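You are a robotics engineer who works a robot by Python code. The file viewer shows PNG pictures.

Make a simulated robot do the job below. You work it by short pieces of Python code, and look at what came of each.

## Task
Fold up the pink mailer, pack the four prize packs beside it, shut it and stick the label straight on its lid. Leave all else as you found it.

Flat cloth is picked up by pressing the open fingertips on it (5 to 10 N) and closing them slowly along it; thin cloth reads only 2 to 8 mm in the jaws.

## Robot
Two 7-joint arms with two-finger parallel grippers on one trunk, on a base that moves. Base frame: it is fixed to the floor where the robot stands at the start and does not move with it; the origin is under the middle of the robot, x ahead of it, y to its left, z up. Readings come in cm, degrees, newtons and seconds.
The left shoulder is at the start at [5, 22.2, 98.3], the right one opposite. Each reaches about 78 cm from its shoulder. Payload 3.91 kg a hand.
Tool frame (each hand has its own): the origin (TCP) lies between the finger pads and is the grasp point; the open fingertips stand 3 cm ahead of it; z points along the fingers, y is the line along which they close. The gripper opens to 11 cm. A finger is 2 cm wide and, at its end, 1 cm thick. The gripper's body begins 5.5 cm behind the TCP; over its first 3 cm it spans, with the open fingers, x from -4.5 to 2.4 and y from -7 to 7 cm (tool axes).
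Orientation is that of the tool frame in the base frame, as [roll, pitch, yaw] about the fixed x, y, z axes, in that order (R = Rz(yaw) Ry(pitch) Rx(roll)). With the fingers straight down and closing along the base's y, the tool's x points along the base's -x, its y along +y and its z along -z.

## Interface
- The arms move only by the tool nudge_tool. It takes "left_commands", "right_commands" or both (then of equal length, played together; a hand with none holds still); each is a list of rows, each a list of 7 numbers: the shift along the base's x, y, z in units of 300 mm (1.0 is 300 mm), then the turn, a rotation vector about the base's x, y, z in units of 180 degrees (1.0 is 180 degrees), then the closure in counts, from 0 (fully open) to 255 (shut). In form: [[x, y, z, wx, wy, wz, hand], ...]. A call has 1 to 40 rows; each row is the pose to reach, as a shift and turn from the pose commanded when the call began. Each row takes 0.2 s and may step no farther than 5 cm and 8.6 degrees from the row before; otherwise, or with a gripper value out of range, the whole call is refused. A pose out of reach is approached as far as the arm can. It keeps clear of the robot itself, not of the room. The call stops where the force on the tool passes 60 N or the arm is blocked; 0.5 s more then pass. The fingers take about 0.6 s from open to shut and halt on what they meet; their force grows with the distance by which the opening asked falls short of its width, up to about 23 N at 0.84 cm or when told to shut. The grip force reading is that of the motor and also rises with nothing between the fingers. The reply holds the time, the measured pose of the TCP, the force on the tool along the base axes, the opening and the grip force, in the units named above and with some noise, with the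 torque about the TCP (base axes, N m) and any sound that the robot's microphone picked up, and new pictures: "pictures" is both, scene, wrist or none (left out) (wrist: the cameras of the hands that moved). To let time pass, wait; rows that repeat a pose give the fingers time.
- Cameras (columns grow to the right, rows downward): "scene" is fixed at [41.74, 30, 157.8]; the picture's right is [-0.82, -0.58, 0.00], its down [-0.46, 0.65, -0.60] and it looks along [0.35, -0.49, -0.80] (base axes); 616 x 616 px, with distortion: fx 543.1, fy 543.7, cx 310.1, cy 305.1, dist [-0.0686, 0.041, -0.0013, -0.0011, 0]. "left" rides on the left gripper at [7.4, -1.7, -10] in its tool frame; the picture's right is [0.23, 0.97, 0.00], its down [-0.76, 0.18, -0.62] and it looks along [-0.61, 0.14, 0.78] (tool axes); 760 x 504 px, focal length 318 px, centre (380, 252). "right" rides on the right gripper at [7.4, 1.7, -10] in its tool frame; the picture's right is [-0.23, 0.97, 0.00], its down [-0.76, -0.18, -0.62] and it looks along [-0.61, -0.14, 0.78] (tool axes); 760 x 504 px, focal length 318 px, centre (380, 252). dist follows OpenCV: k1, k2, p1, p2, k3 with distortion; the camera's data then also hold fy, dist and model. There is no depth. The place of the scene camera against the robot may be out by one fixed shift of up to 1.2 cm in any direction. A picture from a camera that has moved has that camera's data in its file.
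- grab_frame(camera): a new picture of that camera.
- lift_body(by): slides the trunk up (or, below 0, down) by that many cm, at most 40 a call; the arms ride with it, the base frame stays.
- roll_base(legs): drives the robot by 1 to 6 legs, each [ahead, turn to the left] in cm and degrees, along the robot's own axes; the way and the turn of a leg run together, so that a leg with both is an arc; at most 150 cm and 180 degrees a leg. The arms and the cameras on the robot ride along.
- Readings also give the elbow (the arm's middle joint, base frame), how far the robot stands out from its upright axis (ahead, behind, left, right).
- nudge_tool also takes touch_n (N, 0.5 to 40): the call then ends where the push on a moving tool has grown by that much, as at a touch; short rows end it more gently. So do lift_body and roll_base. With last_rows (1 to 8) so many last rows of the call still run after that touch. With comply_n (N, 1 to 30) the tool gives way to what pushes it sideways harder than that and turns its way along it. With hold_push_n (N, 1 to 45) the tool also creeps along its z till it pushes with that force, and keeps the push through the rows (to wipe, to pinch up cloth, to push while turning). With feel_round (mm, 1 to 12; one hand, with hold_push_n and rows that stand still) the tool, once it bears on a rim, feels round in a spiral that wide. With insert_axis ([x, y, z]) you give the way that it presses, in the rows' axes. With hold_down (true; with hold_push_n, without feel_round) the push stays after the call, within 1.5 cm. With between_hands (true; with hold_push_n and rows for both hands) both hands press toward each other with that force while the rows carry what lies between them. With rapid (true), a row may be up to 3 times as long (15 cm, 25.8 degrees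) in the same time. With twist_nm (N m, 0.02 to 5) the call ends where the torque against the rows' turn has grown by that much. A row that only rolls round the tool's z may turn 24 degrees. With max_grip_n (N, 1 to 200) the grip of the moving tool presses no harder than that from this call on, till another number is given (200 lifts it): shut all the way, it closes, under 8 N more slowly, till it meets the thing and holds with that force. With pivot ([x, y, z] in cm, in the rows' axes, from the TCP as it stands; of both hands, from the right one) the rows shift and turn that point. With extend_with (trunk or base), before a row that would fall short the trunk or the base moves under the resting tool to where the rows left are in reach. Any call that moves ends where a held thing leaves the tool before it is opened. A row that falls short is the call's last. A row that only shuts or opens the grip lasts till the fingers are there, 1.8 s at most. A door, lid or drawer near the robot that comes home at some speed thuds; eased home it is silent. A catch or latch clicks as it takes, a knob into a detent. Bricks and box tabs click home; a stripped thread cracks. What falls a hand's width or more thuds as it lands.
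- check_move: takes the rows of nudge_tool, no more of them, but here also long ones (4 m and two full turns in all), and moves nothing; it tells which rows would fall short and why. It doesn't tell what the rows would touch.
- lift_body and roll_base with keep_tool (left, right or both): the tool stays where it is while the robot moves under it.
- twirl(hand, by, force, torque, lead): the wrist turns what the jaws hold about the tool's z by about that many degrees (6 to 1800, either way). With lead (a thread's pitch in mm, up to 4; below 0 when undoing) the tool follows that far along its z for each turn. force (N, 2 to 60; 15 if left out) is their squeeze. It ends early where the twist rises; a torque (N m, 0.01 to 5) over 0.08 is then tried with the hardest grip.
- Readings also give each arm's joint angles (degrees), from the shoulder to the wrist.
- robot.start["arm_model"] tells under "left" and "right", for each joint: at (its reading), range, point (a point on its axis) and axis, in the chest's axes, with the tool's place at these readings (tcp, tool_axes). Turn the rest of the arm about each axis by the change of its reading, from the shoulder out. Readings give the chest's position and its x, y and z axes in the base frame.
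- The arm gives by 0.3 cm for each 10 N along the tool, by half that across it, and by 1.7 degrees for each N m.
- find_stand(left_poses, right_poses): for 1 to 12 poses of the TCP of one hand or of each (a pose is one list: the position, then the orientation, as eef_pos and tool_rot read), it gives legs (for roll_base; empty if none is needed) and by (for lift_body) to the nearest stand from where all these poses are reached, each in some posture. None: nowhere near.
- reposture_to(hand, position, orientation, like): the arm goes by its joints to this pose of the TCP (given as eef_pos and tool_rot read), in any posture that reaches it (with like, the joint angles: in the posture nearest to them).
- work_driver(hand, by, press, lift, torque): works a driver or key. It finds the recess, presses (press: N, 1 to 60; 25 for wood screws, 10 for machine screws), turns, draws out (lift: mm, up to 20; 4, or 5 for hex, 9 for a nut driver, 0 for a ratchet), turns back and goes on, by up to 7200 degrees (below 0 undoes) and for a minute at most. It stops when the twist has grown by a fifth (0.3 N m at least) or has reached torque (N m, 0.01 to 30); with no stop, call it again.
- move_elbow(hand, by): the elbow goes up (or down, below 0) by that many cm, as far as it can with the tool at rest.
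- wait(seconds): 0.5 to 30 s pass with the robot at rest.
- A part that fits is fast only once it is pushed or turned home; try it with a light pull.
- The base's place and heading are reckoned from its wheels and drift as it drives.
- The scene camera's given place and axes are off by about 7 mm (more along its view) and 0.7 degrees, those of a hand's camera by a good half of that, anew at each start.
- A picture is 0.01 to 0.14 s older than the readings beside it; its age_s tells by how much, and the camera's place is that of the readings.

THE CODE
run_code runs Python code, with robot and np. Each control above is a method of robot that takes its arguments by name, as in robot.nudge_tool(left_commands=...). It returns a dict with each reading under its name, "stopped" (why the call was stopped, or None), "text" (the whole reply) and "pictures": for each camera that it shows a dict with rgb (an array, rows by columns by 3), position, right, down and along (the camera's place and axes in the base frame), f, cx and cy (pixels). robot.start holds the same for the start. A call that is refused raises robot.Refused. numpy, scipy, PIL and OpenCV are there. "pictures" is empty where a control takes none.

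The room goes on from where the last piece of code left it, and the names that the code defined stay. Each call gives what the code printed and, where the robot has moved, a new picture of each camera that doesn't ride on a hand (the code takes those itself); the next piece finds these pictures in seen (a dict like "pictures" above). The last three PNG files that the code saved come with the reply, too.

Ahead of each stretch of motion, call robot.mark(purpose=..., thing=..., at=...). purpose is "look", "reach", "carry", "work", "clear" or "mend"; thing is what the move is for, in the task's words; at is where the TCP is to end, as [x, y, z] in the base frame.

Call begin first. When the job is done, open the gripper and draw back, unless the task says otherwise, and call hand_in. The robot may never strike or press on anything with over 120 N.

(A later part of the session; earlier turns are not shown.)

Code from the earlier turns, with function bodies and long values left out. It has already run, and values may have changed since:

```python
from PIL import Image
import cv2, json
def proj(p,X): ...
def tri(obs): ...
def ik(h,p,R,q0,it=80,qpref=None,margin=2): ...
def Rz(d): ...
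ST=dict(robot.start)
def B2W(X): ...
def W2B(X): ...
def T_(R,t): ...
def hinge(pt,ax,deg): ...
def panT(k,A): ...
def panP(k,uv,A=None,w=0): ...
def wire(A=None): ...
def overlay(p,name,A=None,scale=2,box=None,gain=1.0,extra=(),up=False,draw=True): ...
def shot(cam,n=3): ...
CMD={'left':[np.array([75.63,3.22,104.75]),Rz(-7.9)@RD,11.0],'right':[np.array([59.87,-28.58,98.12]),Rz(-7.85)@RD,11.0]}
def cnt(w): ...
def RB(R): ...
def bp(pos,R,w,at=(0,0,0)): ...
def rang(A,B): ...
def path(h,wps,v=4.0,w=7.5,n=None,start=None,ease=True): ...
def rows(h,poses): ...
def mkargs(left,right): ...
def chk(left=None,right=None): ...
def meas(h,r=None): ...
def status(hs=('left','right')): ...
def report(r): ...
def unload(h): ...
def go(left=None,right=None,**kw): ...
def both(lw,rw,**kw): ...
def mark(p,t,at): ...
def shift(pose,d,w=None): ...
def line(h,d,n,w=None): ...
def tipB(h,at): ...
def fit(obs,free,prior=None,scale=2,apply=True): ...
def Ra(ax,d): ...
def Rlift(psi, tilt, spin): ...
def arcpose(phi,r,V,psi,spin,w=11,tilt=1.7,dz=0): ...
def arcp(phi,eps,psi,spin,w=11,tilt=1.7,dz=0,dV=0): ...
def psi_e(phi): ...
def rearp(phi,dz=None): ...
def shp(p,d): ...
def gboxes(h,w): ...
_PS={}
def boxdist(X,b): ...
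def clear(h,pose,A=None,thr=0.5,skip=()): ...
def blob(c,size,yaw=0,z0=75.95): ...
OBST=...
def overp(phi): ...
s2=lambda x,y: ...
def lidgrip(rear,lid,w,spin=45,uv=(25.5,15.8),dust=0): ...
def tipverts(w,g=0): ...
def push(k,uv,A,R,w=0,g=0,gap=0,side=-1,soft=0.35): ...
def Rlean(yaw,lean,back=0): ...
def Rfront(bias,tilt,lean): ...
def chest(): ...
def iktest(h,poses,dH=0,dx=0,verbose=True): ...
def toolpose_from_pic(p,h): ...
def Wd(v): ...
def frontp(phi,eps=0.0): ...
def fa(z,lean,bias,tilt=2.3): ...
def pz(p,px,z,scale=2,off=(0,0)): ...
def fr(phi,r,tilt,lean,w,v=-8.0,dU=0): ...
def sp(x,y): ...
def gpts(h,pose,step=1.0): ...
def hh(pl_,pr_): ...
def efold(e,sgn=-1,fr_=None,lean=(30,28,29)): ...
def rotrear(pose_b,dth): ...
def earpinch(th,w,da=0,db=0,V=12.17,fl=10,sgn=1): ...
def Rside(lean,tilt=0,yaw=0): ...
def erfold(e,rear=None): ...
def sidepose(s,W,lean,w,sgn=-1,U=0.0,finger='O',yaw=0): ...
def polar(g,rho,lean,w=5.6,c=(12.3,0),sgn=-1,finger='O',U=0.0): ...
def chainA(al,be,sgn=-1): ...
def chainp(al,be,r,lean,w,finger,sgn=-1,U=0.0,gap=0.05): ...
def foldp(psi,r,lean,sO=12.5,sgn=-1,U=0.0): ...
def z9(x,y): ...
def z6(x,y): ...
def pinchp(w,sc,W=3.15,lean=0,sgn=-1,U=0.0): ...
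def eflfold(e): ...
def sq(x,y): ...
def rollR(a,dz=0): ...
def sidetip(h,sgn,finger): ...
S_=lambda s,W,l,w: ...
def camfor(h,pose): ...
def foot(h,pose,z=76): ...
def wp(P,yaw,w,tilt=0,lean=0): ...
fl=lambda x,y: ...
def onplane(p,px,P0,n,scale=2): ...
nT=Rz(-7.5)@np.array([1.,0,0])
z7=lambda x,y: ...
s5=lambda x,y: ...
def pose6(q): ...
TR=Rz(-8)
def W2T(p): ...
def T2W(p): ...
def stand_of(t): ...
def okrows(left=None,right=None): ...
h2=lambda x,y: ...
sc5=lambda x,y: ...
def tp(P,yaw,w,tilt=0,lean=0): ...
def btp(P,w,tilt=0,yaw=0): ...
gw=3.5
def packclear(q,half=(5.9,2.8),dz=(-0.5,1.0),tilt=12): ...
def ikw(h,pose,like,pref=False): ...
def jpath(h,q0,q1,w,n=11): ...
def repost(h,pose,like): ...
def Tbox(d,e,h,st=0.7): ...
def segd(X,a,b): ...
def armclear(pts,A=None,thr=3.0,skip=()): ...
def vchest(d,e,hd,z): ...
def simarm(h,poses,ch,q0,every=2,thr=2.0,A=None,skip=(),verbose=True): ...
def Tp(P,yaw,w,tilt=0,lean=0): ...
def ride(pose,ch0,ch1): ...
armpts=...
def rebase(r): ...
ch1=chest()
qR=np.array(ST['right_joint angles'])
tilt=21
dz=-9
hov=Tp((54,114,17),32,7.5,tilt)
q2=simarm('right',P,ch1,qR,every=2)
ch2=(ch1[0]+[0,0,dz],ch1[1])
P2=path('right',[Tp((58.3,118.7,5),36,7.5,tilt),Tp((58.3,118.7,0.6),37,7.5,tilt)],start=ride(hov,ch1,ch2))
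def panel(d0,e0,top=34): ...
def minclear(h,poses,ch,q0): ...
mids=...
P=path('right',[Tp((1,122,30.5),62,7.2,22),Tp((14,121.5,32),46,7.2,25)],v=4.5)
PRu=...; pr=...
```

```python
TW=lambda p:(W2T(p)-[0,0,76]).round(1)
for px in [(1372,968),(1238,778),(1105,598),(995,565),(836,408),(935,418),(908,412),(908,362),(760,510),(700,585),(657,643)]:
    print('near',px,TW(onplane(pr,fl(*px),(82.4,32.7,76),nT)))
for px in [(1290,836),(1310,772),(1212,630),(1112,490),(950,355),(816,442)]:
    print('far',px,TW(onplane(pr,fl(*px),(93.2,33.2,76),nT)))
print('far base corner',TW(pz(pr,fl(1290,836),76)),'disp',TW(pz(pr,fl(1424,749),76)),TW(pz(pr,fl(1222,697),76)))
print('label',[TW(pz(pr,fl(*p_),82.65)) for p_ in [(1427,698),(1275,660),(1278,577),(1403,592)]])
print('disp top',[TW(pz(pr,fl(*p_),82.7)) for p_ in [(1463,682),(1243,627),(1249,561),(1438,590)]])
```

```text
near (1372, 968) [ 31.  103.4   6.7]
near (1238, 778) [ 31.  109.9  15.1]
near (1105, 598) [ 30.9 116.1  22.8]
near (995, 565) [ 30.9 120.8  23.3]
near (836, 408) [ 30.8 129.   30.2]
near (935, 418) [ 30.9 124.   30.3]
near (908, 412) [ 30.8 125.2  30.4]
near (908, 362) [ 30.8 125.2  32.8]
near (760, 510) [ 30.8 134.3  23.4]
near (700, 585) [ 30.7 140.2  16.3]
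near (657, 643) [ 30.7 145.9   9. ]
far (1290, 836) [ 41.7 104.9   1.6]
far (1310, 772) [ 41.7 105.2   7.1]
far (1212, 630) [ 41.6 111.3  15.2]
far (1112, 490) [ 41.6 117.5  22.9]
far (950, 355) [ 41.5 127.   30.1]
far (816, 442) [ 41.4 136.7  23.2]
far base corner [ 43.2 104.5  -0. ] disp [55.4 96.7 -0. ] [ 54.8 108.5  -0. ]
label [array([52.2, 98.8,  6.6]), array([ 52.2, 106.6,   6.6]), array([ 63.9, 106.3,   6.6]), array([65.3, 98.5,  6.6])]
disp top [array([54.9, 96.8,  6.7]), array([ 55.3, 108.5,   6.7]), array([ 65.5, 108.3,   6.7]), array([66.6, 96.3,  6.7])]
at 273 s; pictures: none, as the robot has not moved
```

```python
def panel(d0,e0):
    st=[(0,42.5,0,6.2),(6.0,36.5,6,14.3),(11.9,30.6,14,22.3),(17.2,25.5,22,29.8),(20.8,21.8,29.8,33)]
    return np.vstack([Tbox((d0,d0+1.3),(e0+a,e0+b),(c,d),1.0) for a,b,c,d in st])
OBST['woodN']=panel(31.0,104.7); OBST['woodF']=panel(41.65,106.7)
OBST0={k:v.copy() for k,v in OBST.items()}
def setshift(dT):
    for k in OBST0: OBST[k]=OBST0[k]+TR@np.array([dT[0],dT[1],0])
setshift((1.2,-2.25))
def dots(p,name,keys,scale=2,up=True,gain=1.1,step=1):
    im=overlay(p,None,draw=False,scale=scale,gain=gain).copy()
    for k in keys:
        for u,v in proj(p,OBST[k][::step]):
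            if abs(u)<2000 and abs(v)<2000: cv2.circle(im,(int((u+.5)*scale),int((v+.5)*scale)),1,(0,255,255),-1)
    Image.fromarray(im[::-1,::-1] if up else im).save(name)
dots(pr,'a.png',['woodN'])
ch1=chest(); qR=np.array(ST['right_joint angles'])
for name,mids in dict(
  a=[Tp((25,117,31.5),38,7.2,25),Tp((37,113.5,29.5),32,7.3,24),Tp((48,113,25),30,7.5,22)],
  b=[Tp((25,118,32),38,7.2,25),Tp((37,115.5,32),32,7.3,25),Tp((49,115,28),30,7.5,22)],
  c=[Tp((25,116,30),30,7.2,22),Tp((37,113,28),20,7.3,20),Tp((48,113,25),22,7.5,18)],
  d=[Tp((25,117,32),42,7.2,28),Tp((37,115,32),42,7.3,30),Tp((49,115,29),38,7.5,27)]).items():
    P=path('right',mids+[Tp((56.5,114,18),32,7.5,20)],v=4.5); b,me,q=minclear('right',P,ch1,qR); print(name,len(P),b,me,q.round(),okrows(right=P))
```

```text
a 13 {'tuck': 2.6, 'lid': 8.1, 'dustL': 8.7, 'woodN': 1.7, 'woodF': 2.6, 'disp': 11.0, 'wall': 8.1} 0.0 [ 108.  103. -105.   68. -103.   73. -155.] ok
b 13 {'tuck': 5.5, 'lid': 10.4, 'dustL': 10.9, 'woodN': 2.0, 'woodF': 2.3, 'disp': 11.0, 'wall': 8.1} 0.0 [ 106.  103. -104.   68. -102.   72. -155.] ok
c 12 {'tuck': 4.1, 'lid': 9.3, 'dustL': 9.9, 'woodN': 2.1, 'woodF': 2.8, 'disp': 11.0, 'wall': 8.1} 0.0 [ 105.  103. -103.   68. -102.   72. -155.] ok
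d 13 {'tuck': 2.9, 'lid': 8.2, 'dustL': 8.8, 'woodN': 2.5, 'woodF': 2.9, 'disp': 11.0, 'wall': 8.1} 0.0 [ 108.  103. -105.   68. -103.   73. -155.] ok
at 273 s; pictures: scene, a.png
```

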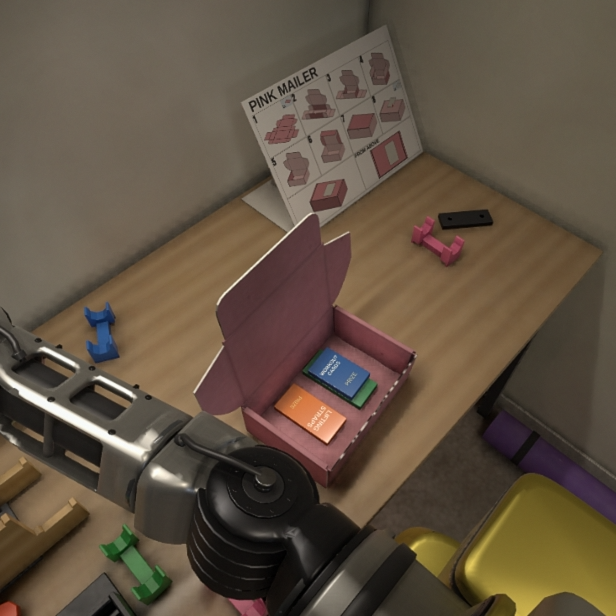

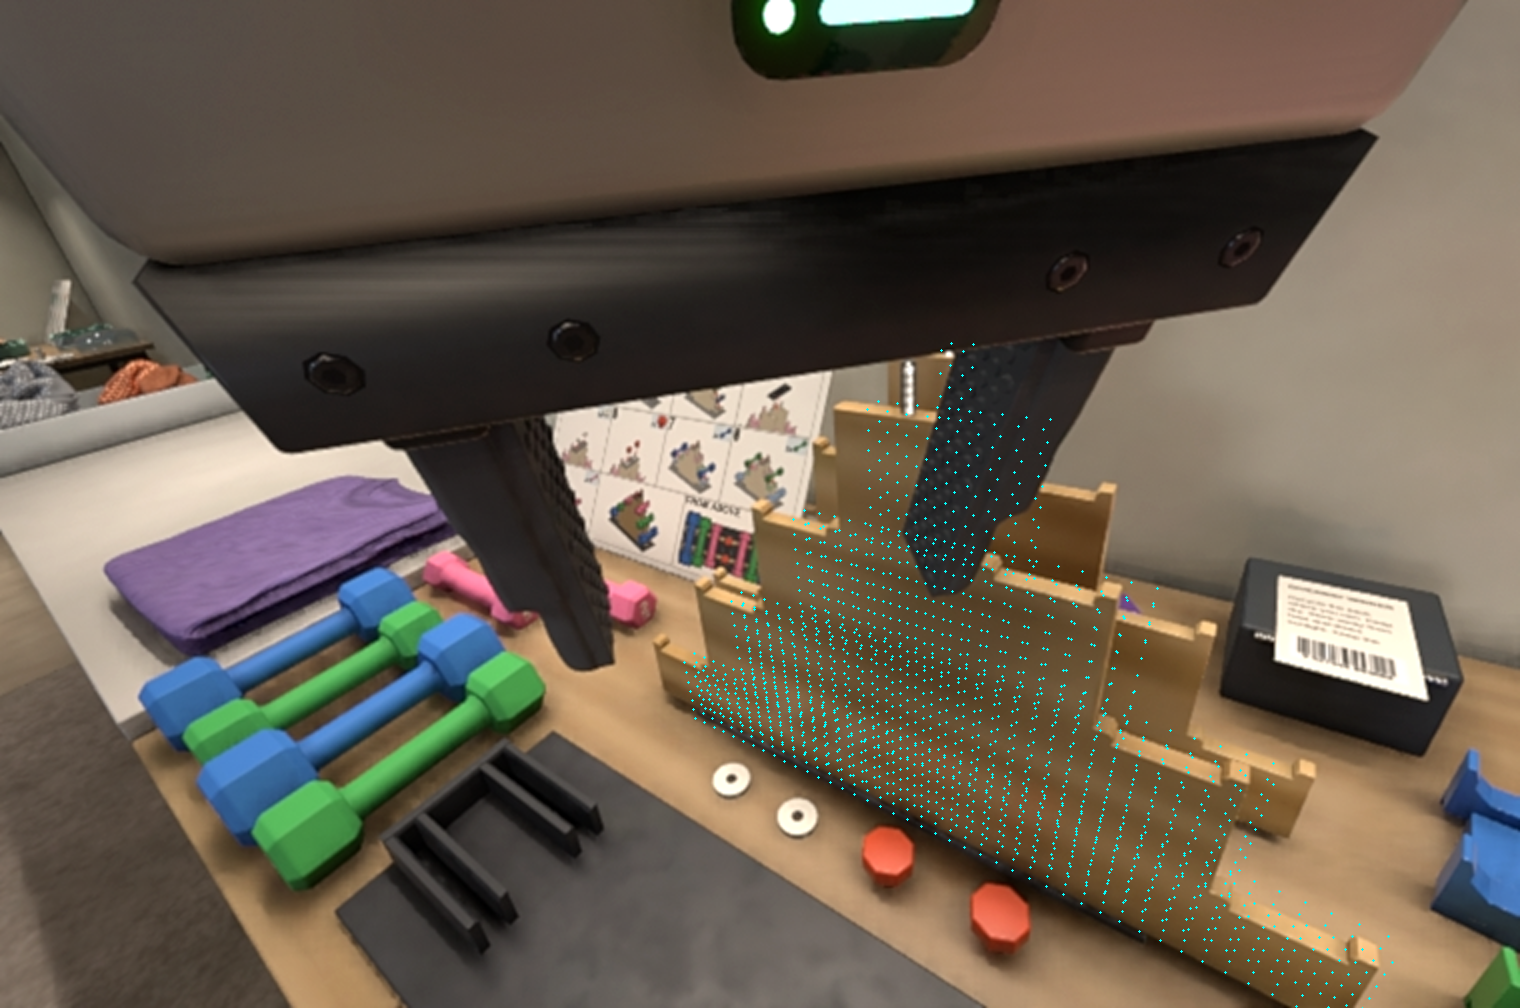

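```python
P=path('right',[Tp((25,117.5,32),37,7.2,24),Tp((37,115,31.7),30,7.3,24),Tp((49,114.3,27.5),29,7.5,21),Tp((56,113.5,19),31,7.5,20)],v=4.0)
print(minclear('right',P,ch1,qR))
if chk(right=P):
    r=go(right=P); print(W2T(ST['right_elbow']).round(1))
    pr=shot('right'); PRv=pr
    overlay(pr,'a.png',draw=False,gain=1.1,up=True)
```

```text
({'tuck': 5.3, 'lid': 10.2, 'dustL': 10.7, 'woodN': 2.0, 'woodF': 2.7, 'disp': 11.9, 'wall': 8.7}, np.float64(0.0), array([ 107.1297047 ,  104.05123545, -101.69353781,   70.18443313,
       -104.33295892,   75.24117892, -153.51345336]))
check: every row is in reach
t 275.8 stopped: None | chest [29.76, 21.78, 115.68] | ["right joints allow a turn about the tool's z of: [330.0, -10.0]", 'stops so far: 2, the hardest at 74 N']
left B [-68.    61.34  28.87] err [-0.    0.04  0.01] [0. 0. 0.] F [0.3 0.4 0.2] T [ 0.   -0.06  0.  ] open 3.0 0.2 q [80, 96, -62, 134, 88, -99, 75]
right B [43.71 42.14 21.94] err [0.01 0.01 0.13] [ 0.2  0.1 -0.1] F [ 1.  -0.2  0.1] T [ 0.02  0.04 -0.01] open 7.46 0.1 q [102, 104, -98, 70, -103, 75, -154]
[ 32.   86.8 114.2]
at 276 s; pictures: scene, a.png
```

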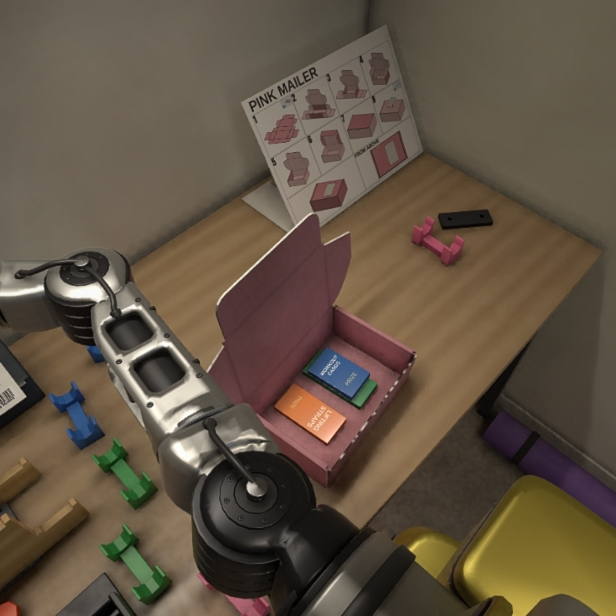

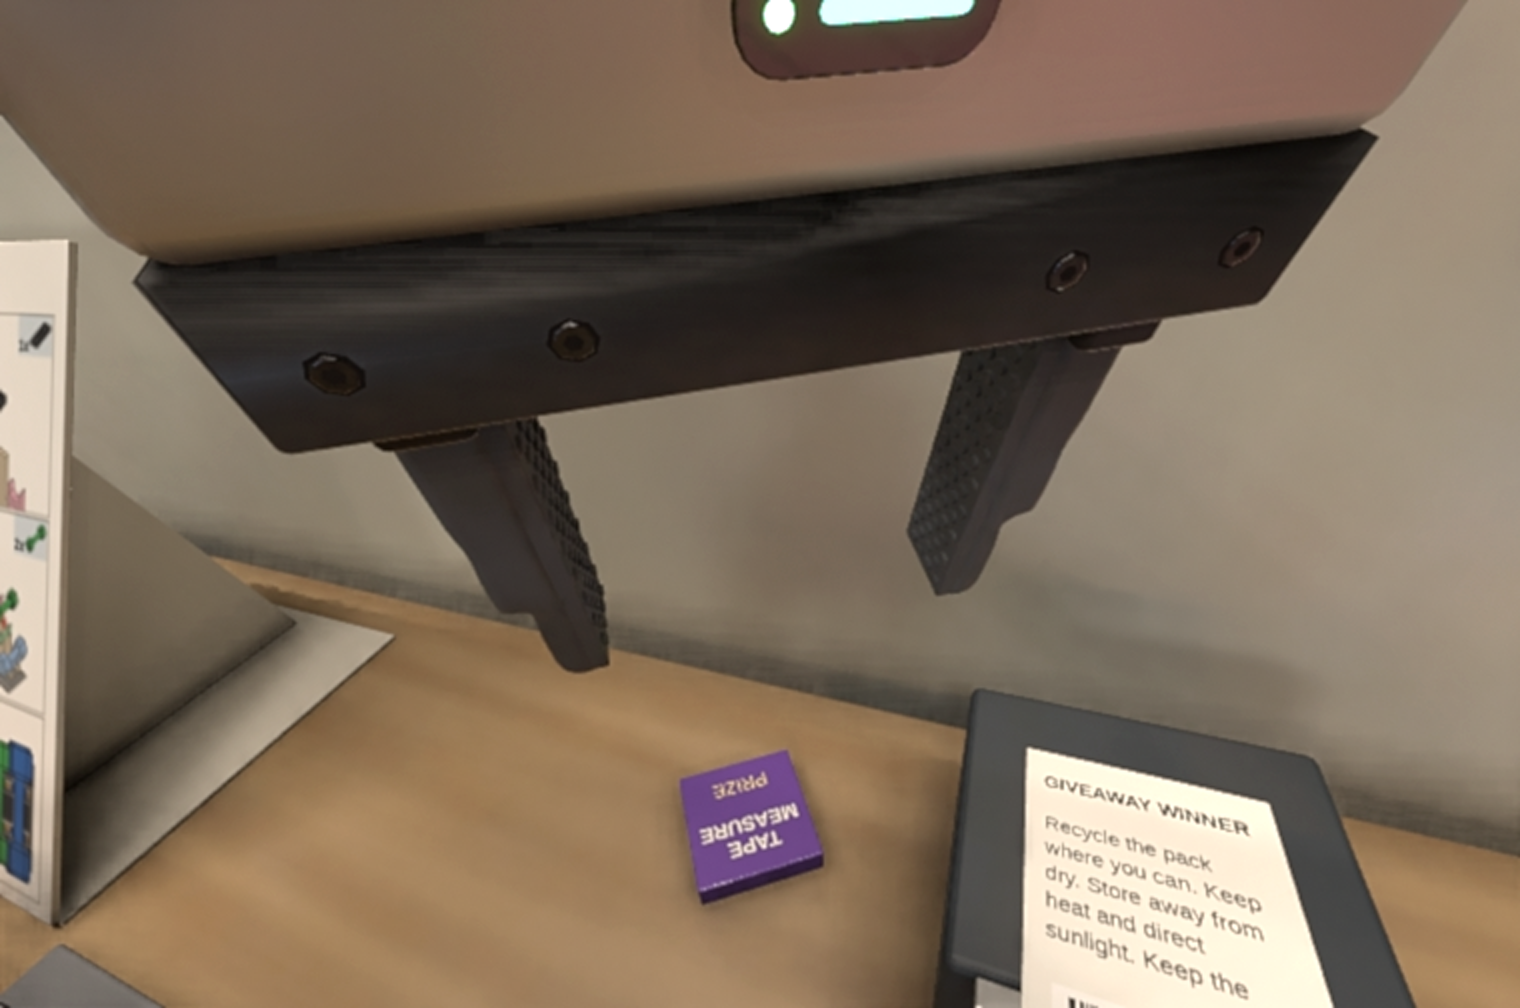

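```python
for z in (77.2,77.5):
    Q=np.array([W2T(pz(pr,fl(*p_),z)) for p_ in [(680,779),(788,750),(822,853),(699,891)]]); d=(Q[0]+Q[1]-Q[2]-Q[3])/2
    print(z,Q[:,:2].round(2).tolist(),Q.mean(0).round(2),np.degrees(np.arctan2(d[1],d[0])),np.linalg.norm(d),np.linalg.norm(Q[0]-Q[1]))
print('bottom',TW(pz(pr,fl(702,905),76)),TW(pz(pr,fl(823,866),76)))
print('disp',[TW(pz(pr,fl(*p_),82.7)) for p_ in [(973,690),(946,965),(1313,757)]])
print('label',[TW(pz(pr,fl(*p_),82.7)) for p_ in [(1028,747),(1270,803),(1022,1005),(1328,1005)]])
for a,b in [((1028,747),(1278,577)),((1270,803),(1403,592)),((973,690),(1249,561)),((1313,757),(1438,590))]:
    X,e=tri([(pr,*h2(*fl(*a))),(PRu,*h2(*fl(*b)))]); print(TW(X),e)
print('table far edge',TW(pz(pr,fl(700,670),76)),TW(pz(pr,fl(1450,840),76)),'card2',TW(pz(pr,fl(58,925),76)),TW(pz(pr,fl(393,634),76)),'holder',TW(pz(pr,fl(62,946),76.5)))
```

```text
77.2 [[61.49, 121.09], [64.42, 116.49], [59.9, 113.64], [56.97, 118.15]] [ 60.69 117.34  77.2 ] 32.657047018766974 5.369316964111227 5.458705014866201
77.5 [[61.31, 120.97], [64.21, 116.41], [59.74, 113.59], [56.84, 118.05]] [ 60.53 117.26  77.5 ] 32.657047018767045 5.310599248450644 5.399009770372286
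bottom [ 57.  118.2  -0. ] [ 60.  113.7  -0. ]
disp [array([ 65.5, 108.3,   6.7]), array([ 54.8, 108.5,   6.7]), array([65.4, 96.4,  6.7])]
label [array([ 63.2, 106.1,   6.7]), array([63. , 98.3,  6.7]), array([ 54.4, 106.4,   6.7]), array([56.8, 98.6,  6.7])]
[ 62.7 106.3   7.3] [0.1, 0.1]
[61.1 99.5  9. ] [0.03, 0.03]
[ 65.5 108.3   6.7] [0.01, 0.01]
[64.3 97.   7.9] [0.06, 0.06]
table far edge [ 69.2 123.5  -0. ] [68.3 88.6 -0. ] card2 [ 47.9 145.9  -0. ] [ 67.  145.4  -0. ] holder [ 47.4 144.    0.5]
at 276 s; pictures: none, as the robot has not moved
```

```python
ch1=chest(); qR=np.array(ST['right_joint angles']); tilt=22; dz=-10
cP=np.array([60.7,117.35]); gP=cP-0.5*np.array([np.cos(np.radians(32.7)),np.sin(np.radians(32.7))])
P=path('right',[Tp((*gP,15),32.7,7.5,tilt)],v=3.5)
q2=simarm('right',P,ch1,qR,every=1,thr=3); print(okrows(right=P))
for z in (-3,-6,-10):
    ch2=(ch1[0]+[0,0,z],ch1[1]); simarm('right',[ride(P[-1],ch1,ch2)],ch2,q2,thr=3)
P2=path('right',[Tp((*gP,0.55),32.7,7.2,tilt)],start=ride(P[-1],ch1,ch2),v=2)
q3=simarm('right',P2,ch2,q2,every=1,thr=3)
print(meas('left')[0],ST['left_elbow'])
```

```text
0 tip [ 56.7 114.1  18.4] [102, 102, -99, 67, -102, 73, -155] 0.0 elb [32. 88. 38.] D 51.1  | 
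1 tip [ 58.1 115.3  17. ] [102, 98, -103, 61, -99, 68, -158] 0.0 elb [32. 89. 39.] D 52.6  | 
2 tip [ 59.5 116.5  15.7] [101, 94, -108, 53, -93, 63, -161] 0.0 elb [32. 92. 39.] D 54.2  | 
3 tip [ 60.3 117.1  15. ] [99, 91, -110, 48, -89, 61, -164] 0.0 elb [32. 93. 39.] D 55.0  | 
ok
0 tip [ 60.3 117.1  12. ] [99, 91, -110, 48, -89, 61, -164] 0.0 elb [32. 93. 36.] D 55.0  | 
0 tip [ 60.3 117.1   9. ] [99, 91, -110, 48, -89, 61, -164] 0.0 elb [32. 93. 33.] D 55.0  | 
0 tip [ 60.3 117.1   5. ] [99, 91, -110, 48, -89, 61, -164] 0.0 elb [32. 93. 29.] D 55.0 wr/woodF:3.9 | cam/woodF:1.7
0 tip [ 60.3 117.1   4.2] [98, 91, -111, 48, -87, 59, -164] 0.0 elb [32. 93. 29.] D 55.1 wr/woodF:3.7 | cam/woodF:1.5
1 tip [ 60.3 117.1   2.8] [96, 90, -114, 47, -84, 56, -164] 0.0 elb [32. 94. 29.] D 55.3 wr/woodF:3.5 | cam/woodF:1.1 f-b/disp:2.8 f+/table:2.5 f-/table:2.5
2 tip [ 60.3 117.1   1.3] [94, 89, -116, 46, -80, 53, -165] 0.0 elb [32. 94. 29.] D 55.5 wr/woodF:3.4 | cam/woodF:1.2 f-b/disp:2.5 body/disp:1.8 f+/table:1.0 f-/table:1.0
3 tip [ 60.3 117.1   0.5] [92, 88, -117, 45, -78, 51, -165] 0.0 elb [32. 95. 29.] D 55.6 wr/woodF:3.4 | cam/woodF:1.1 f-b/disp:2.4 body/disp:1.3 body2/disp:3.0 f+/table:0.2 f+b/table:2.7 f-/table:0.2 f-b/table:2.7
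[ -4.22  57.12 104.95] [-21.3, 32.8, 116.72]
at 276 s; pictures: scene
```

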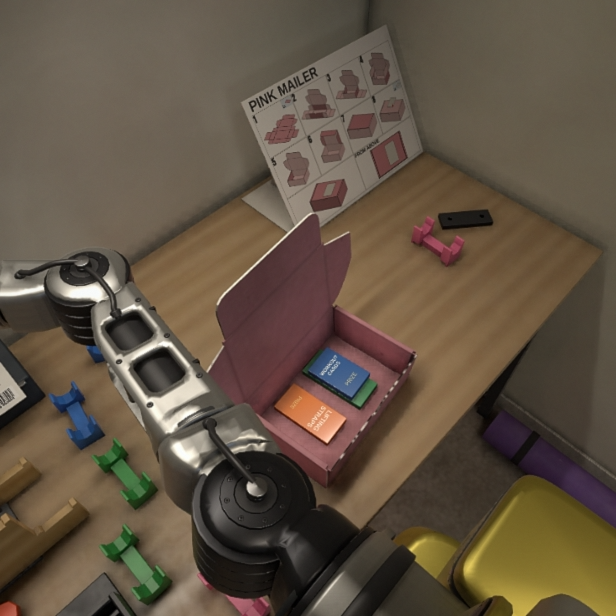

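```python
tilt=20.5; gP=cP-0.35*np.array([np.cos(np.radians(32.7)),np.sin(np.radians(32.7))])
P=path('right',[Tp((*gP,15),32.7,7.5,tilt)],v=3.5)
if chk(right=P):
    r=go(right=P); print(W2T(ST['right_elbow']).round(1))
    if not r['stopped']:
        r=robot.lift_body(by=-10,touch_n=3); report(r); rebase(r); status(); print(W2T(ST['right_elbow']).round(1))
    pr=shot('right'); PRw=pr
    overlay(pr,'a.png',draw=False,gain=1.1,up=True); print(TW(meas('right')[0]+3*meas('right')[1][:,2]))
```

```text
check: every row is in reach
t 277.1 stopped: None | chest [29.75, 21.77, 115.68] | ["right joints allow a turn about the tool's z of: [330.0, 0.0]", 'stops so far: 2, the hardest at 74 N']
left B [-68.01  61.33  28.86] err [-0.01  0.03  0.  ] [0. 0. 0.] F [-0.8 -0.4 -0.3] T [ 0.01  0.   -0.02] open 3.0 0.2 q [80, 96, -62, 134, 88, -99, 75]
right B [48.49 44.99 17.78] err [-0.04 -0.09  0.04] [-0. -0. -0.] F [0.1 0.3 0. ] T [-0.03 -0.02  0.03] open 7.46 0.1 q [97, 89, -108, 45, -87, 62, -166]
[ 32.3  93.7 115.5]
t 283.8 stopped: None | chest [29.69, 21.77, 106.17] | ['stops so far: 2, the hardest at 74 N']
left B [-68.03  61.36  18.76] err [-0.02  0.   -0.01] [0. 0. 0.] F [-1.4 -0.  -0.4] T [0.04 0.03 0.01] open 3.0 0.2 q [81, 96, -64, 135, 88, -98, 75]
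right B [48.5  45.1   7.71] err [0. 0. 0.] [0. 0. 0.] F [ 0.9  0.5 -0.2] T [ 0.02  0.01 -0.01] open 7.46 0.0 q [96, 89, -109, 45, -86, 61, -166]
[ 32.4  93.9 105.9]
[ 60.4 117.1   5. ]
at 284 s; pictures: scene, a.png
```

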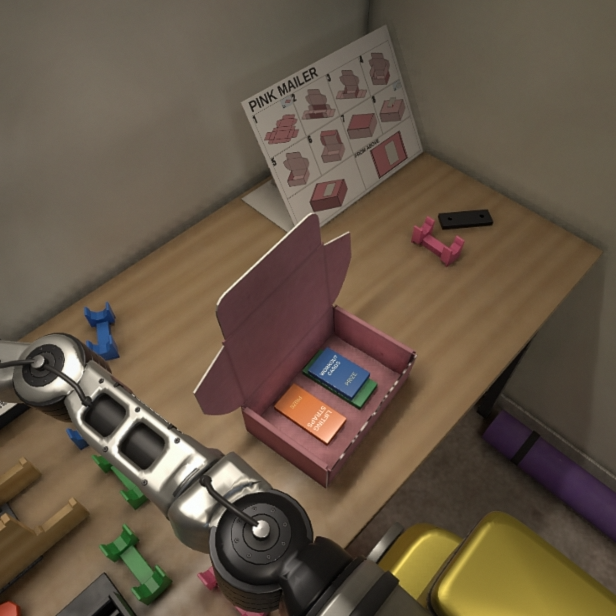

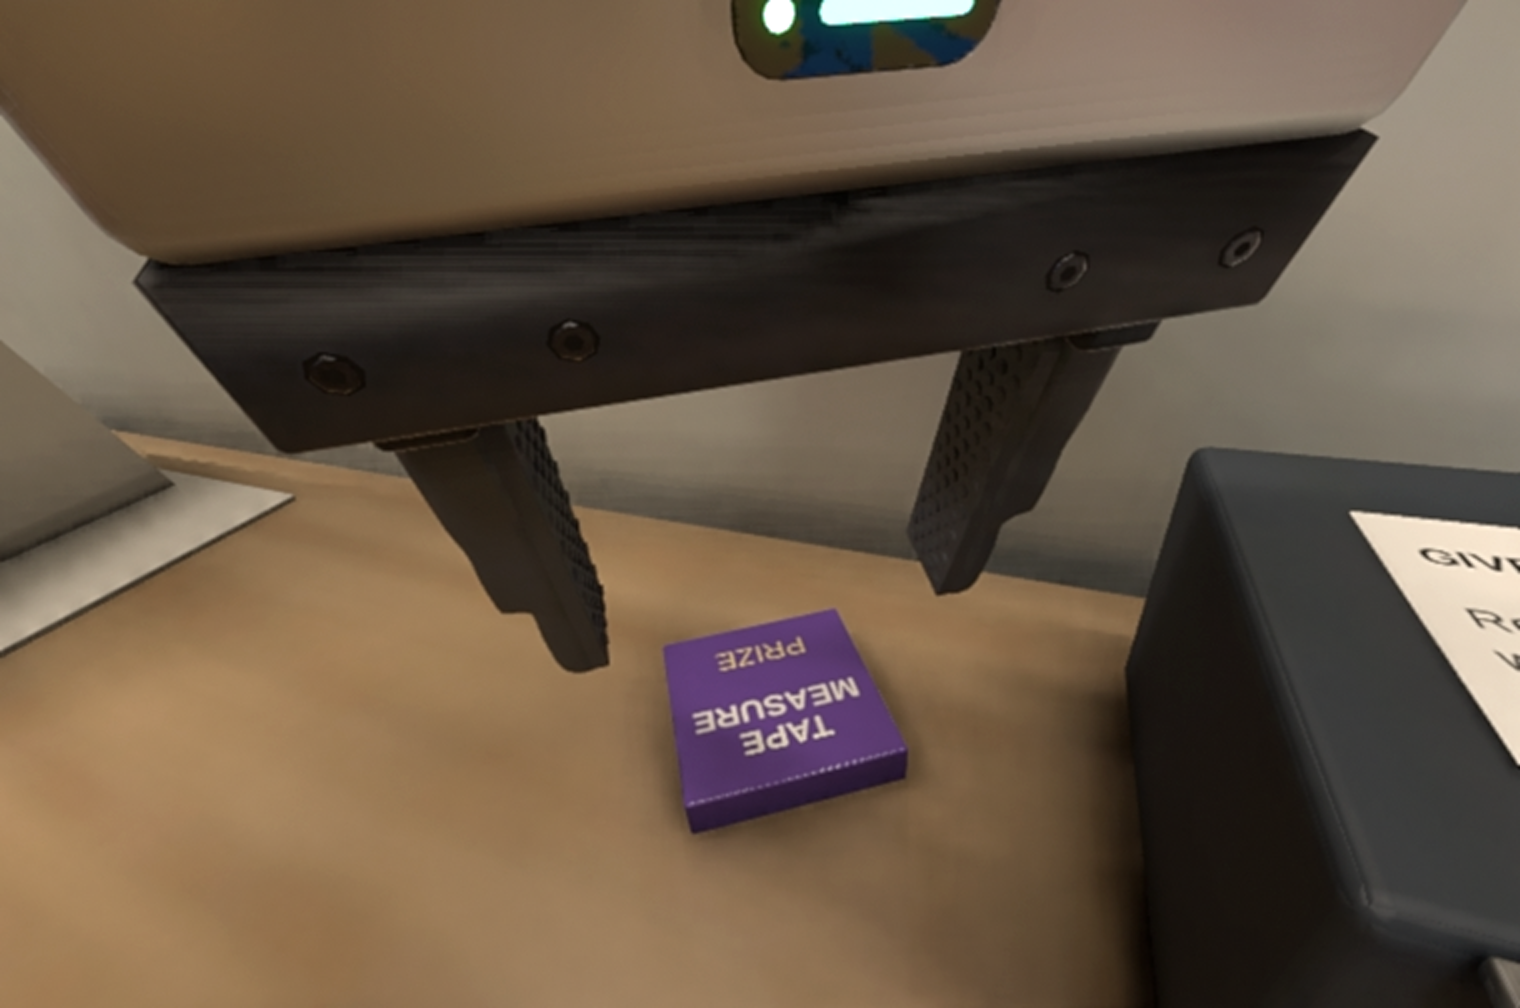

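```python
pp=[(664,646),(835,608),(906,748),(686,803)]; pv=[(680,779),(788,750),(822,853),(699,891)]
for a,b in zip(pp,pv):
    X,e=tri([(pr,*h2(*fl(*a))),(PRv,*h2(*fl(*b)))]); print(TW(X),e)
X,e=tri([(pr,*h2(*fl(1350,513))),(PRv,*h2(*fl(1028,747)))]); print('label far left',TW(X),e)
Q=np.array([W2T(pz(pr,fl(*p_),77.25)) for p_ in pp]); d=(Q[0]+Q[1]-Q[2]-Q[3])/2; yP=np.degrees(np.arctan2(d[1],d[0])); cP=Q.mean(0)[:2]; print(cP,yP)
gP=cP-0.3*np.array([np.cos(np.radians(yP)),np.sin(np.radians(yP))])
P=path('right',[Tp((*gP,0.55),yP,7.2,tilt)],v=2)
print([clear('right',q,thr=1.2,skip=('table',)) for q in P])
if np.linalg.norm(cP-[60.7,117.35])<0.7 and abs(yP-32.7)<2 and chk(right=P):
    r=go(right=P,touch_n=3)
    if not r['stopped']:
        c=tuple(CMD['right']); r=go(right=[(c[0],c[1],3.5)],max_grip_n=14)
    pr=shot('right',1); overlay(pr,'a.png',draw=False,gain=1.2,scale=1,up=True)
```

```text
[ 61.2 121.    1.6] [0.03, 0.03]
[ 64.2 116.5   1.5] [0.11, 0.11]
[ 59.8 113.7   1.5] [0.09, 0.09]
[ 56.4 117.7   2.6] [0.02, 0.02]
label far left [ 62.7 106.3   7.3] [0.08, 0.08]
[ 60.78823091 117.50066032] 33.226009295144706
['', '', '', '']
check: every row is in reach
t 286.2 stopped: None | chest [29.7, 21.77, 106.17] | ["right joints allow a turn about the tool's z of: [340.0, 0.0]", 'stops so far: 2, the hardest at 74 N']
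left B [-68.04  61.36  18.76] err [-0.03  0.   -0.01] [0. 0. 0.] F [-0.7  0.8  0.8] T [-0.01 -0.02 -0.02] open 3.0 0.0 q [81, 96, -64, 135, 88, -98, 75]
right B [48.64 45.3   3.26] err [-0.03  0.02 -0.01] [ 0.  -0.1 -0. ] F [0.4 0.  0.3] T [0.02 0.   0.01] open 7.28 0.1 q [86, 85, -113, 40, -73, 52, -170]
t 287.2 stopped: None | chest [29.7, 21.77, 106.17] | ["right joints allow a turn about the tool's z of: [340.0, 0.0]", 'stops so far: 2, the hardest at 74 N']
left B [-68.03  61.36  18.76] err [-0.02  0.   -0.01] [0. 0. 0.] F [-0.2  0.3  0.8] T [ 0.03  0.03 -0.02] open 3.0 0.1 q [81, 96, -64, 135, 88, -98, 75]
right B [48.64 45.27  3.24] err [-0.02 -0.   -0.03] [ 0.  -0.1  0.4] F [ 0.6  0.6 -1. ] T [-0.01  0.03  0.01] open 5.55 12.3 q [86, 85, -113, 40, -73, 52, -170]
at 287 s; pictures: scene, a.png
```

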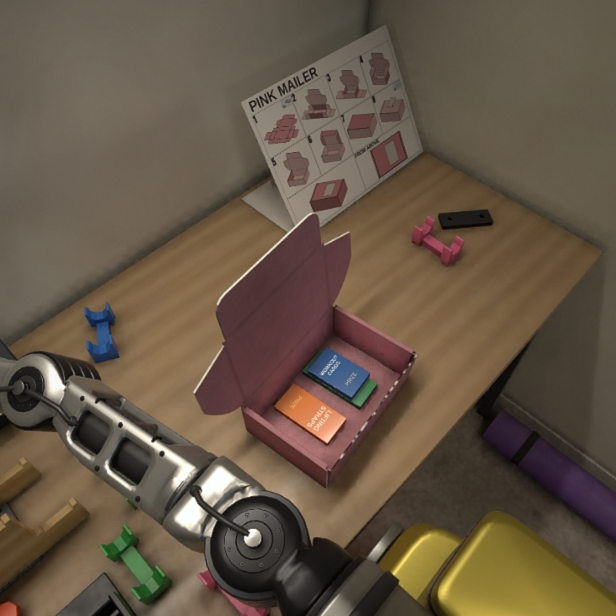

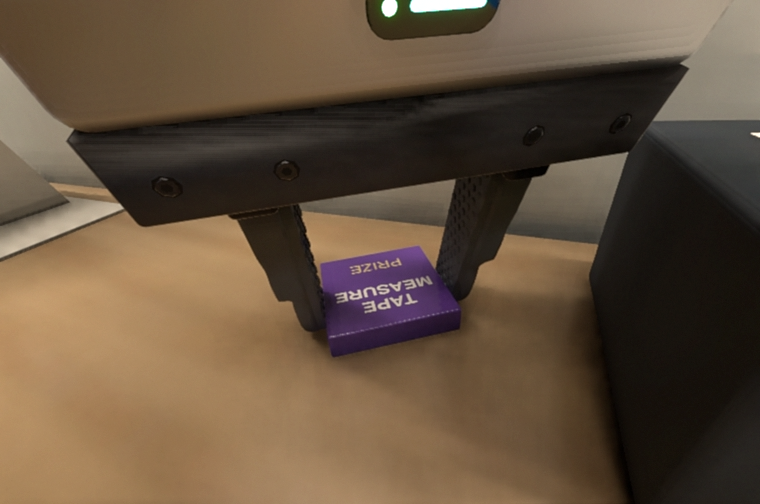

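```python
mark('carry','purple prize pack',btp((1.2,4.1,1.9),gw,20)[0])
r=robot.lift_body(by=10); report(r); rebase(r); status()
ch1=chest(); qR=np.array(ST['right_joint angles'])
P=path('right',[Tp((58.5,115.5,16),31,gw,20),Tp((55,113.5,21),30,gw,20),Tp((48.5,114,28),29,gw,21),Tp((37,114.8,32),30,gw,24),Tp((25,117.5,32.3),37,gw,24),Tp((13,121.5,32),48,gw,25),Tp((-3,122,30.5),68,gw,22),Tp((-19,120.5,28.5),88,gw,20.5)],v=4.5)
print(len(P),minclear('right',[(p,R,5.6) for p,R,w in P],ch1,qR)); simarm('right',[(p,R,5.6) for p,R,w in P],ch1,qR,every=2); chk(right=P)
```

```text
t 288.9 stopped: None | chest [29.77, 21.75, 116.08] | ['stops so far: 2, the hardest at 74 N']
left B [-68.02  61.35  28.77] err [0. 0. 0.] [0. 0. 0.] F [0.5 0.5 0.3] T [ 0.   -0.04 -0.03] open 3.0 0.0 q [82, 96, -65, 135, 88, -98, 75]
right B [48.64 45.26 13.34] err [0. 0. 0.] [0. 0. 0.] F [-0.3 -0.6 -0.3] T [-0.04  0.01 -0.01] open 5.55 12.7 q [88, 85, -116, 40, -72, 52, -170]
22 ({'tuck': 5.2, 'lid': 10.1, 'dustL': 10.7, 'woodN': 2.6, 'woodF': 3.8, 'disp': 7.1, 'wall': 4.7}, np.float64(0.0), array([101.71473103,  15.30624621, -80.48671951, 122.31351439,
       -93.18528475, 101.28618562, -71.91413959]))
0 tip [ 60.  116.7  12.5] [94, 89, -114, 46, -81, 57, -165] 0.0 elb [32. 94. 39.] D 55.5  | 
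2 tip [ 56.4 114.   19.2] [105, 102, -100, 68, -104, 75, -154] 0.0 elb [32. 88. 39.] D 50.8  | 
4 tip [ 50.8 113.7  26.1] [108, 107, -88, 85, -109, 91, -144] 0.0 elb [32. 85. 38.] D 45.8  | 
6 tip [ 43.5 114.3  30.4] [110, 108, -83, 102, -109, 103, -132] 0.0 elb [32. 85. 38.] D 39.8  | 
8 tip [ 34.9 115.1  32.1] [111, 106, -81, 119, -105, 110, -117] 0.0 elb [32. 86. 38.] D 33.3  | 
10 tip [ 26.3 117.2  32.3] [109, 98, -78, 129, -98, 112, -102] 0.0 elb [32. 90. 40.] D 28.8  | 
12 tip [ 17.8 120.2  32.2] [105, 84, -75, 134, -94, 112, -89] 0.0 elb [32. 97. 42.] D 26.7  | 
14 tip [  9.2 121.9  31.8] [104, 68, -76, 136, -91, 111, -79] 0.0 elb [ 29. 104.  44.] D 25.9  | 
16 tip [1.000e-01 1.221e+02 3.080e+01] [103, 51, -77, 135, -89, 108, -72] 0.0 elb [ 24. 111.  45.] D 26.2  | 
18 tip [ -8.8 121.6  29.8] [103, 34, -78, 131, -90, 105, -70] 0.0 elb [ 18. 117.  46.] D 27.9  | 
20 tip [-17.  120.8  28.8] [102, 19, -80, 124, -92, 102, -71] 0.0 elb [ 10. 120.  46.] D 30.9  | 
21 tip [-19.  120.5  28.5] [102, 15, -80, 122, -93, 101, -72] 0.0 elb [  8. 120.  46.] D 31.8  | 
check: every row is in reach
at 289 s; pictures: scene
```

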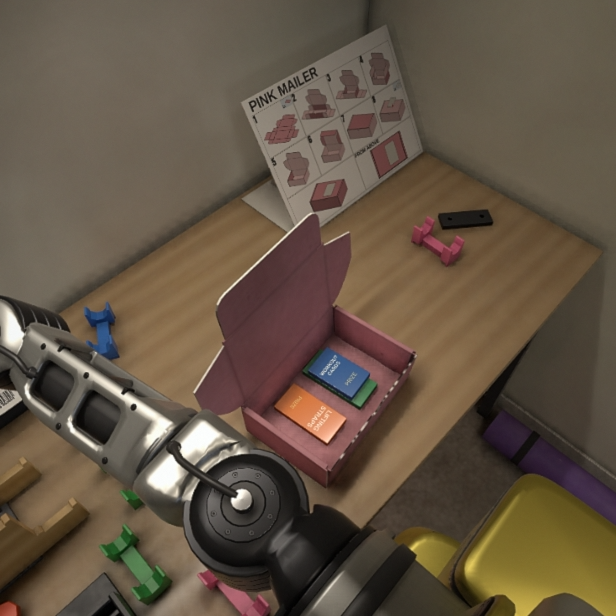

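```python
r=go(right=P); print(W2T(ST['right_elbow']).round(1),ST['stands out'])
setshift((0,0))
c0=np.array([*ST['robot x, y, heading'][:2],0]); bad=False
for h in ('right','left'):
    P0=armpts(h); m=meas(h)
    for a,fw in [(0,-x) for x in (0,6,12,19)]+[(-x,-19) for x in range(10,91,10)]:
        Rr_=Rz(a); t_=Rz(82.2)@np.array([fw,0,0])
        s=armclear((P0-c0)@Rr_.T+c0+t_,thr=6)+'|'+clear(h,(Rr_@(m[0]-c0)+c0+t_,Rr_@m[1],7),thr=6)
        if len(s)>1: print(h,a,fw,s); bad=True
if not bad and not r['stopped'] and ST['right_opening']>5:
    r=robot.roll_base(legs=[[-19,0],[0,-89]]); report(r); rebase(r); status()
    print(ST['robot x, y, heading'],W2T([*ST['robot x, y, heading'][:2],0]),ST['right_elbow'])
    pr=shot('right'); overlay(pr,'a.png',gain=1.2); pl=shot('left'); overlay(pl,'b.png',gain=1.2,up=True)
```

```text
t 294.0 stopped: None | chest [29.74, 21.71, 115.88] | ["right joints allow a turn about the tool's z of: [240.0, -100.0]", 'stops so far: 2, the hardest at 74 N']
left B [-68.    61.36  28.82] err [0.02 0.01 0.05] [ 0.  -0.  -0.1] F [ 0.2 -0.4 -0.2] T [ 0.01 -0.01 -0.01] open 3.0 0.0 q [82, 96, -64, 134, 88, -98, 75]
right B [-28.92  58.71  31.27] err [-0.01  0.06  0.02] [-0.1  0.1 -0.3] F [-0.   0.1  0.4] T [-0.01  0.01 -0.01] open 5.55 13.0 q [109, 16, -86, 122, -89, 95, -72]
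[  8.9 118.9 125.7] [39.2, 29.3, 58.4, 34.2]
t 299.2 stopped: None | chest [27.1, 3.23, 115.84] | ['stops so far: 2, the hardest at 74 N']
left B [-2.05 42.69 28.71] err [0. 0. 0.] [0. 0. 0.] F [0.1 0.5 0.4] T [ 0.03 -0.01  0.01] open 3.0 0.1 q [82, 96, -64, 134, 88, -98, 75]
right B [-3.76  3.6  31.34] err [0. 0. 0.] [0. 0. 0.] F [-0.2  1.  -0.2] T [ 0.01  0.   -0.02] open 5.55 12.1 q [109, 16, -86, 122, -89, 95, -72]
[27.21, 3.52, -6.3] [-19.56648635  68.16020182   0.        ] [56.24, -28.42, 125.22]
at 299 s; pictures: scene, a.png, b.png
```

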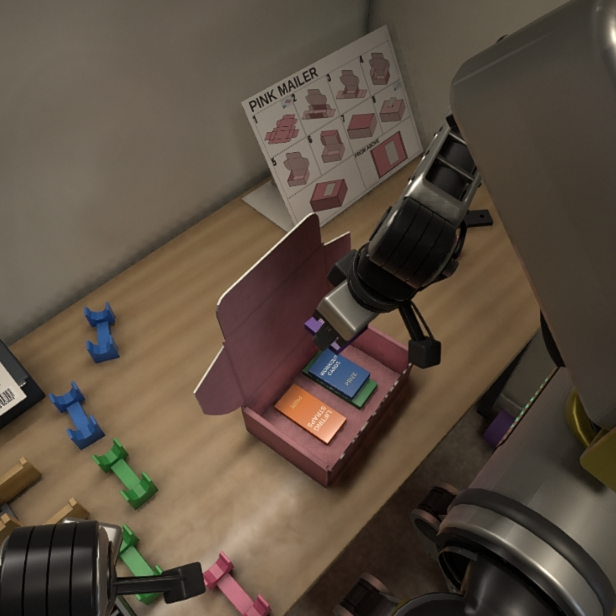

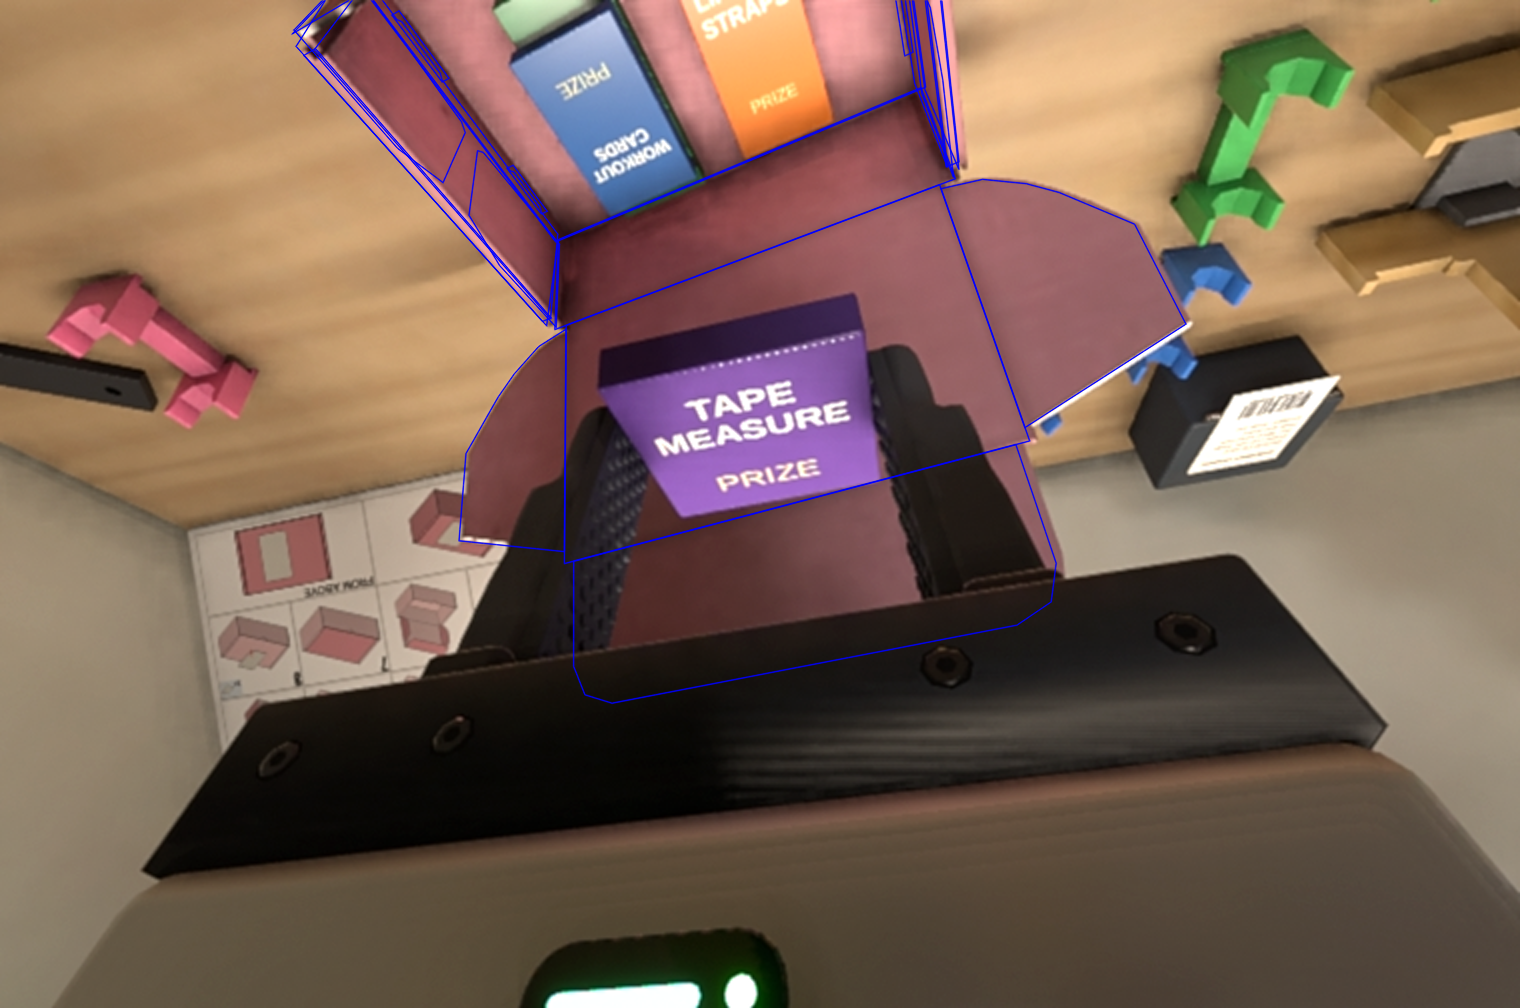

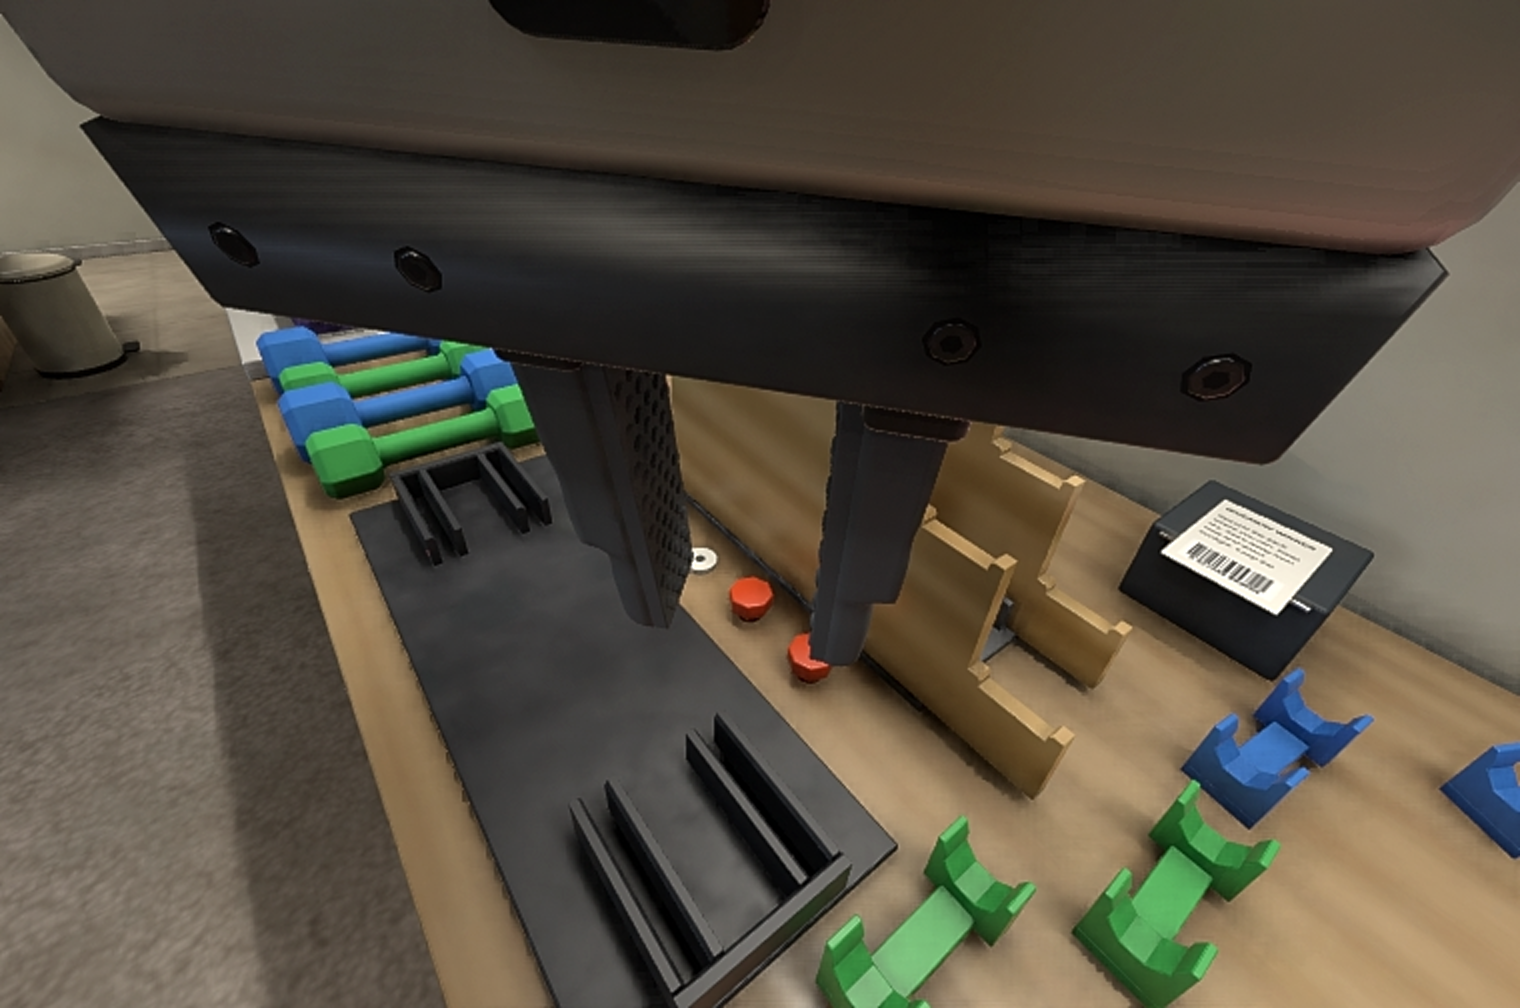

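```python
PRx=pr; LK2=pl
Rr=path('right',[btp((0.4,4.0,11),gw,20.5),btp((1.0,4.1,5.5),gw,20.5),btp((1.0,4.1,2.8),gw,20.5)],v=4.3)
print([clear('right',(q[0],q[1],5.6),thr=1.0) for q in Rr])
if chk(right=Rr):
    r=go(right=Rr)
    if not r['stopped']:
        r=go(right=line('right',(0,0,-1.15),3),touch_n=3); print(tipB('right',(0,0,3)))
    pr=shot('right'); overlay(pr,'a.png',gain=1.2,scale=2)
```

```text
['', '', '', '', '', '', '', '']
check: every row is in reach
t 301.3 stopped: None | chest [27.09, 3.24, 115.84] | ["right joints allow a turn about the tool's z of: [290.0, -120.0]", 'stops so far: 2, the hardest at 74 N']
left B [-2.09 42.74 28.7 ] err [-0.04  0.05 -0.01] [0. 0. 0.] F [ 0.3  0.  -0.2] T [ 0.01  0.02 -0.01] open 3.0 0.1 q [82, 96, -64, 134, 88, -98, 75]
right B [0.03 4.22 5.51] err [ 0.04  0.06 -0.05] [-0.  -0.2  0.2] F [ 0.7  0.3 -0.2] T [ 0.   -0.03 -0.02] open 5.55 12.4 q [81, 12, -115, 110, -130, 72, -76]
t 302.5 stopped: stopped in row 3 (right hand): the force on the tool changed by as much as was asked; the commanded pose now lies on the row's line, as far along as the tool got | chest [27.09, 3.24, 115.83] | ["right joints allow a turn about the tool's z of: [290.0, -120.0]", 'stops so far: 2, the hardest at 74 N', "stopped in row 3 (right hand): the force on the tool changed by as much as was asked; the commanded pose now lies on the row's line, as far along as the tool got"]
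left B [-2.1  42.74 28.7 ] err [-0.05  0.05 -0.01] [0. 0. 0.] F [ 0.1  0.5 -0.5] T [-0.03 -0.   -0.02] open 3.0 0.1 q [82, 96, -64, 134, 88, -98, 75]
right B [-0.2   4.09  5.  ] err [-0.02  0.01 -0.02] [-0.  -0.2  0.2] F [-1.3  0.4 -0.8] T [-0.01 -0.02 -0.02] open 5.55 12.2 q [80, 12, -115, 109, -130, 72, -75]
[0.85876855 4.09655431 2.19366791]
at 302 s; pictures: scene, a.png
```

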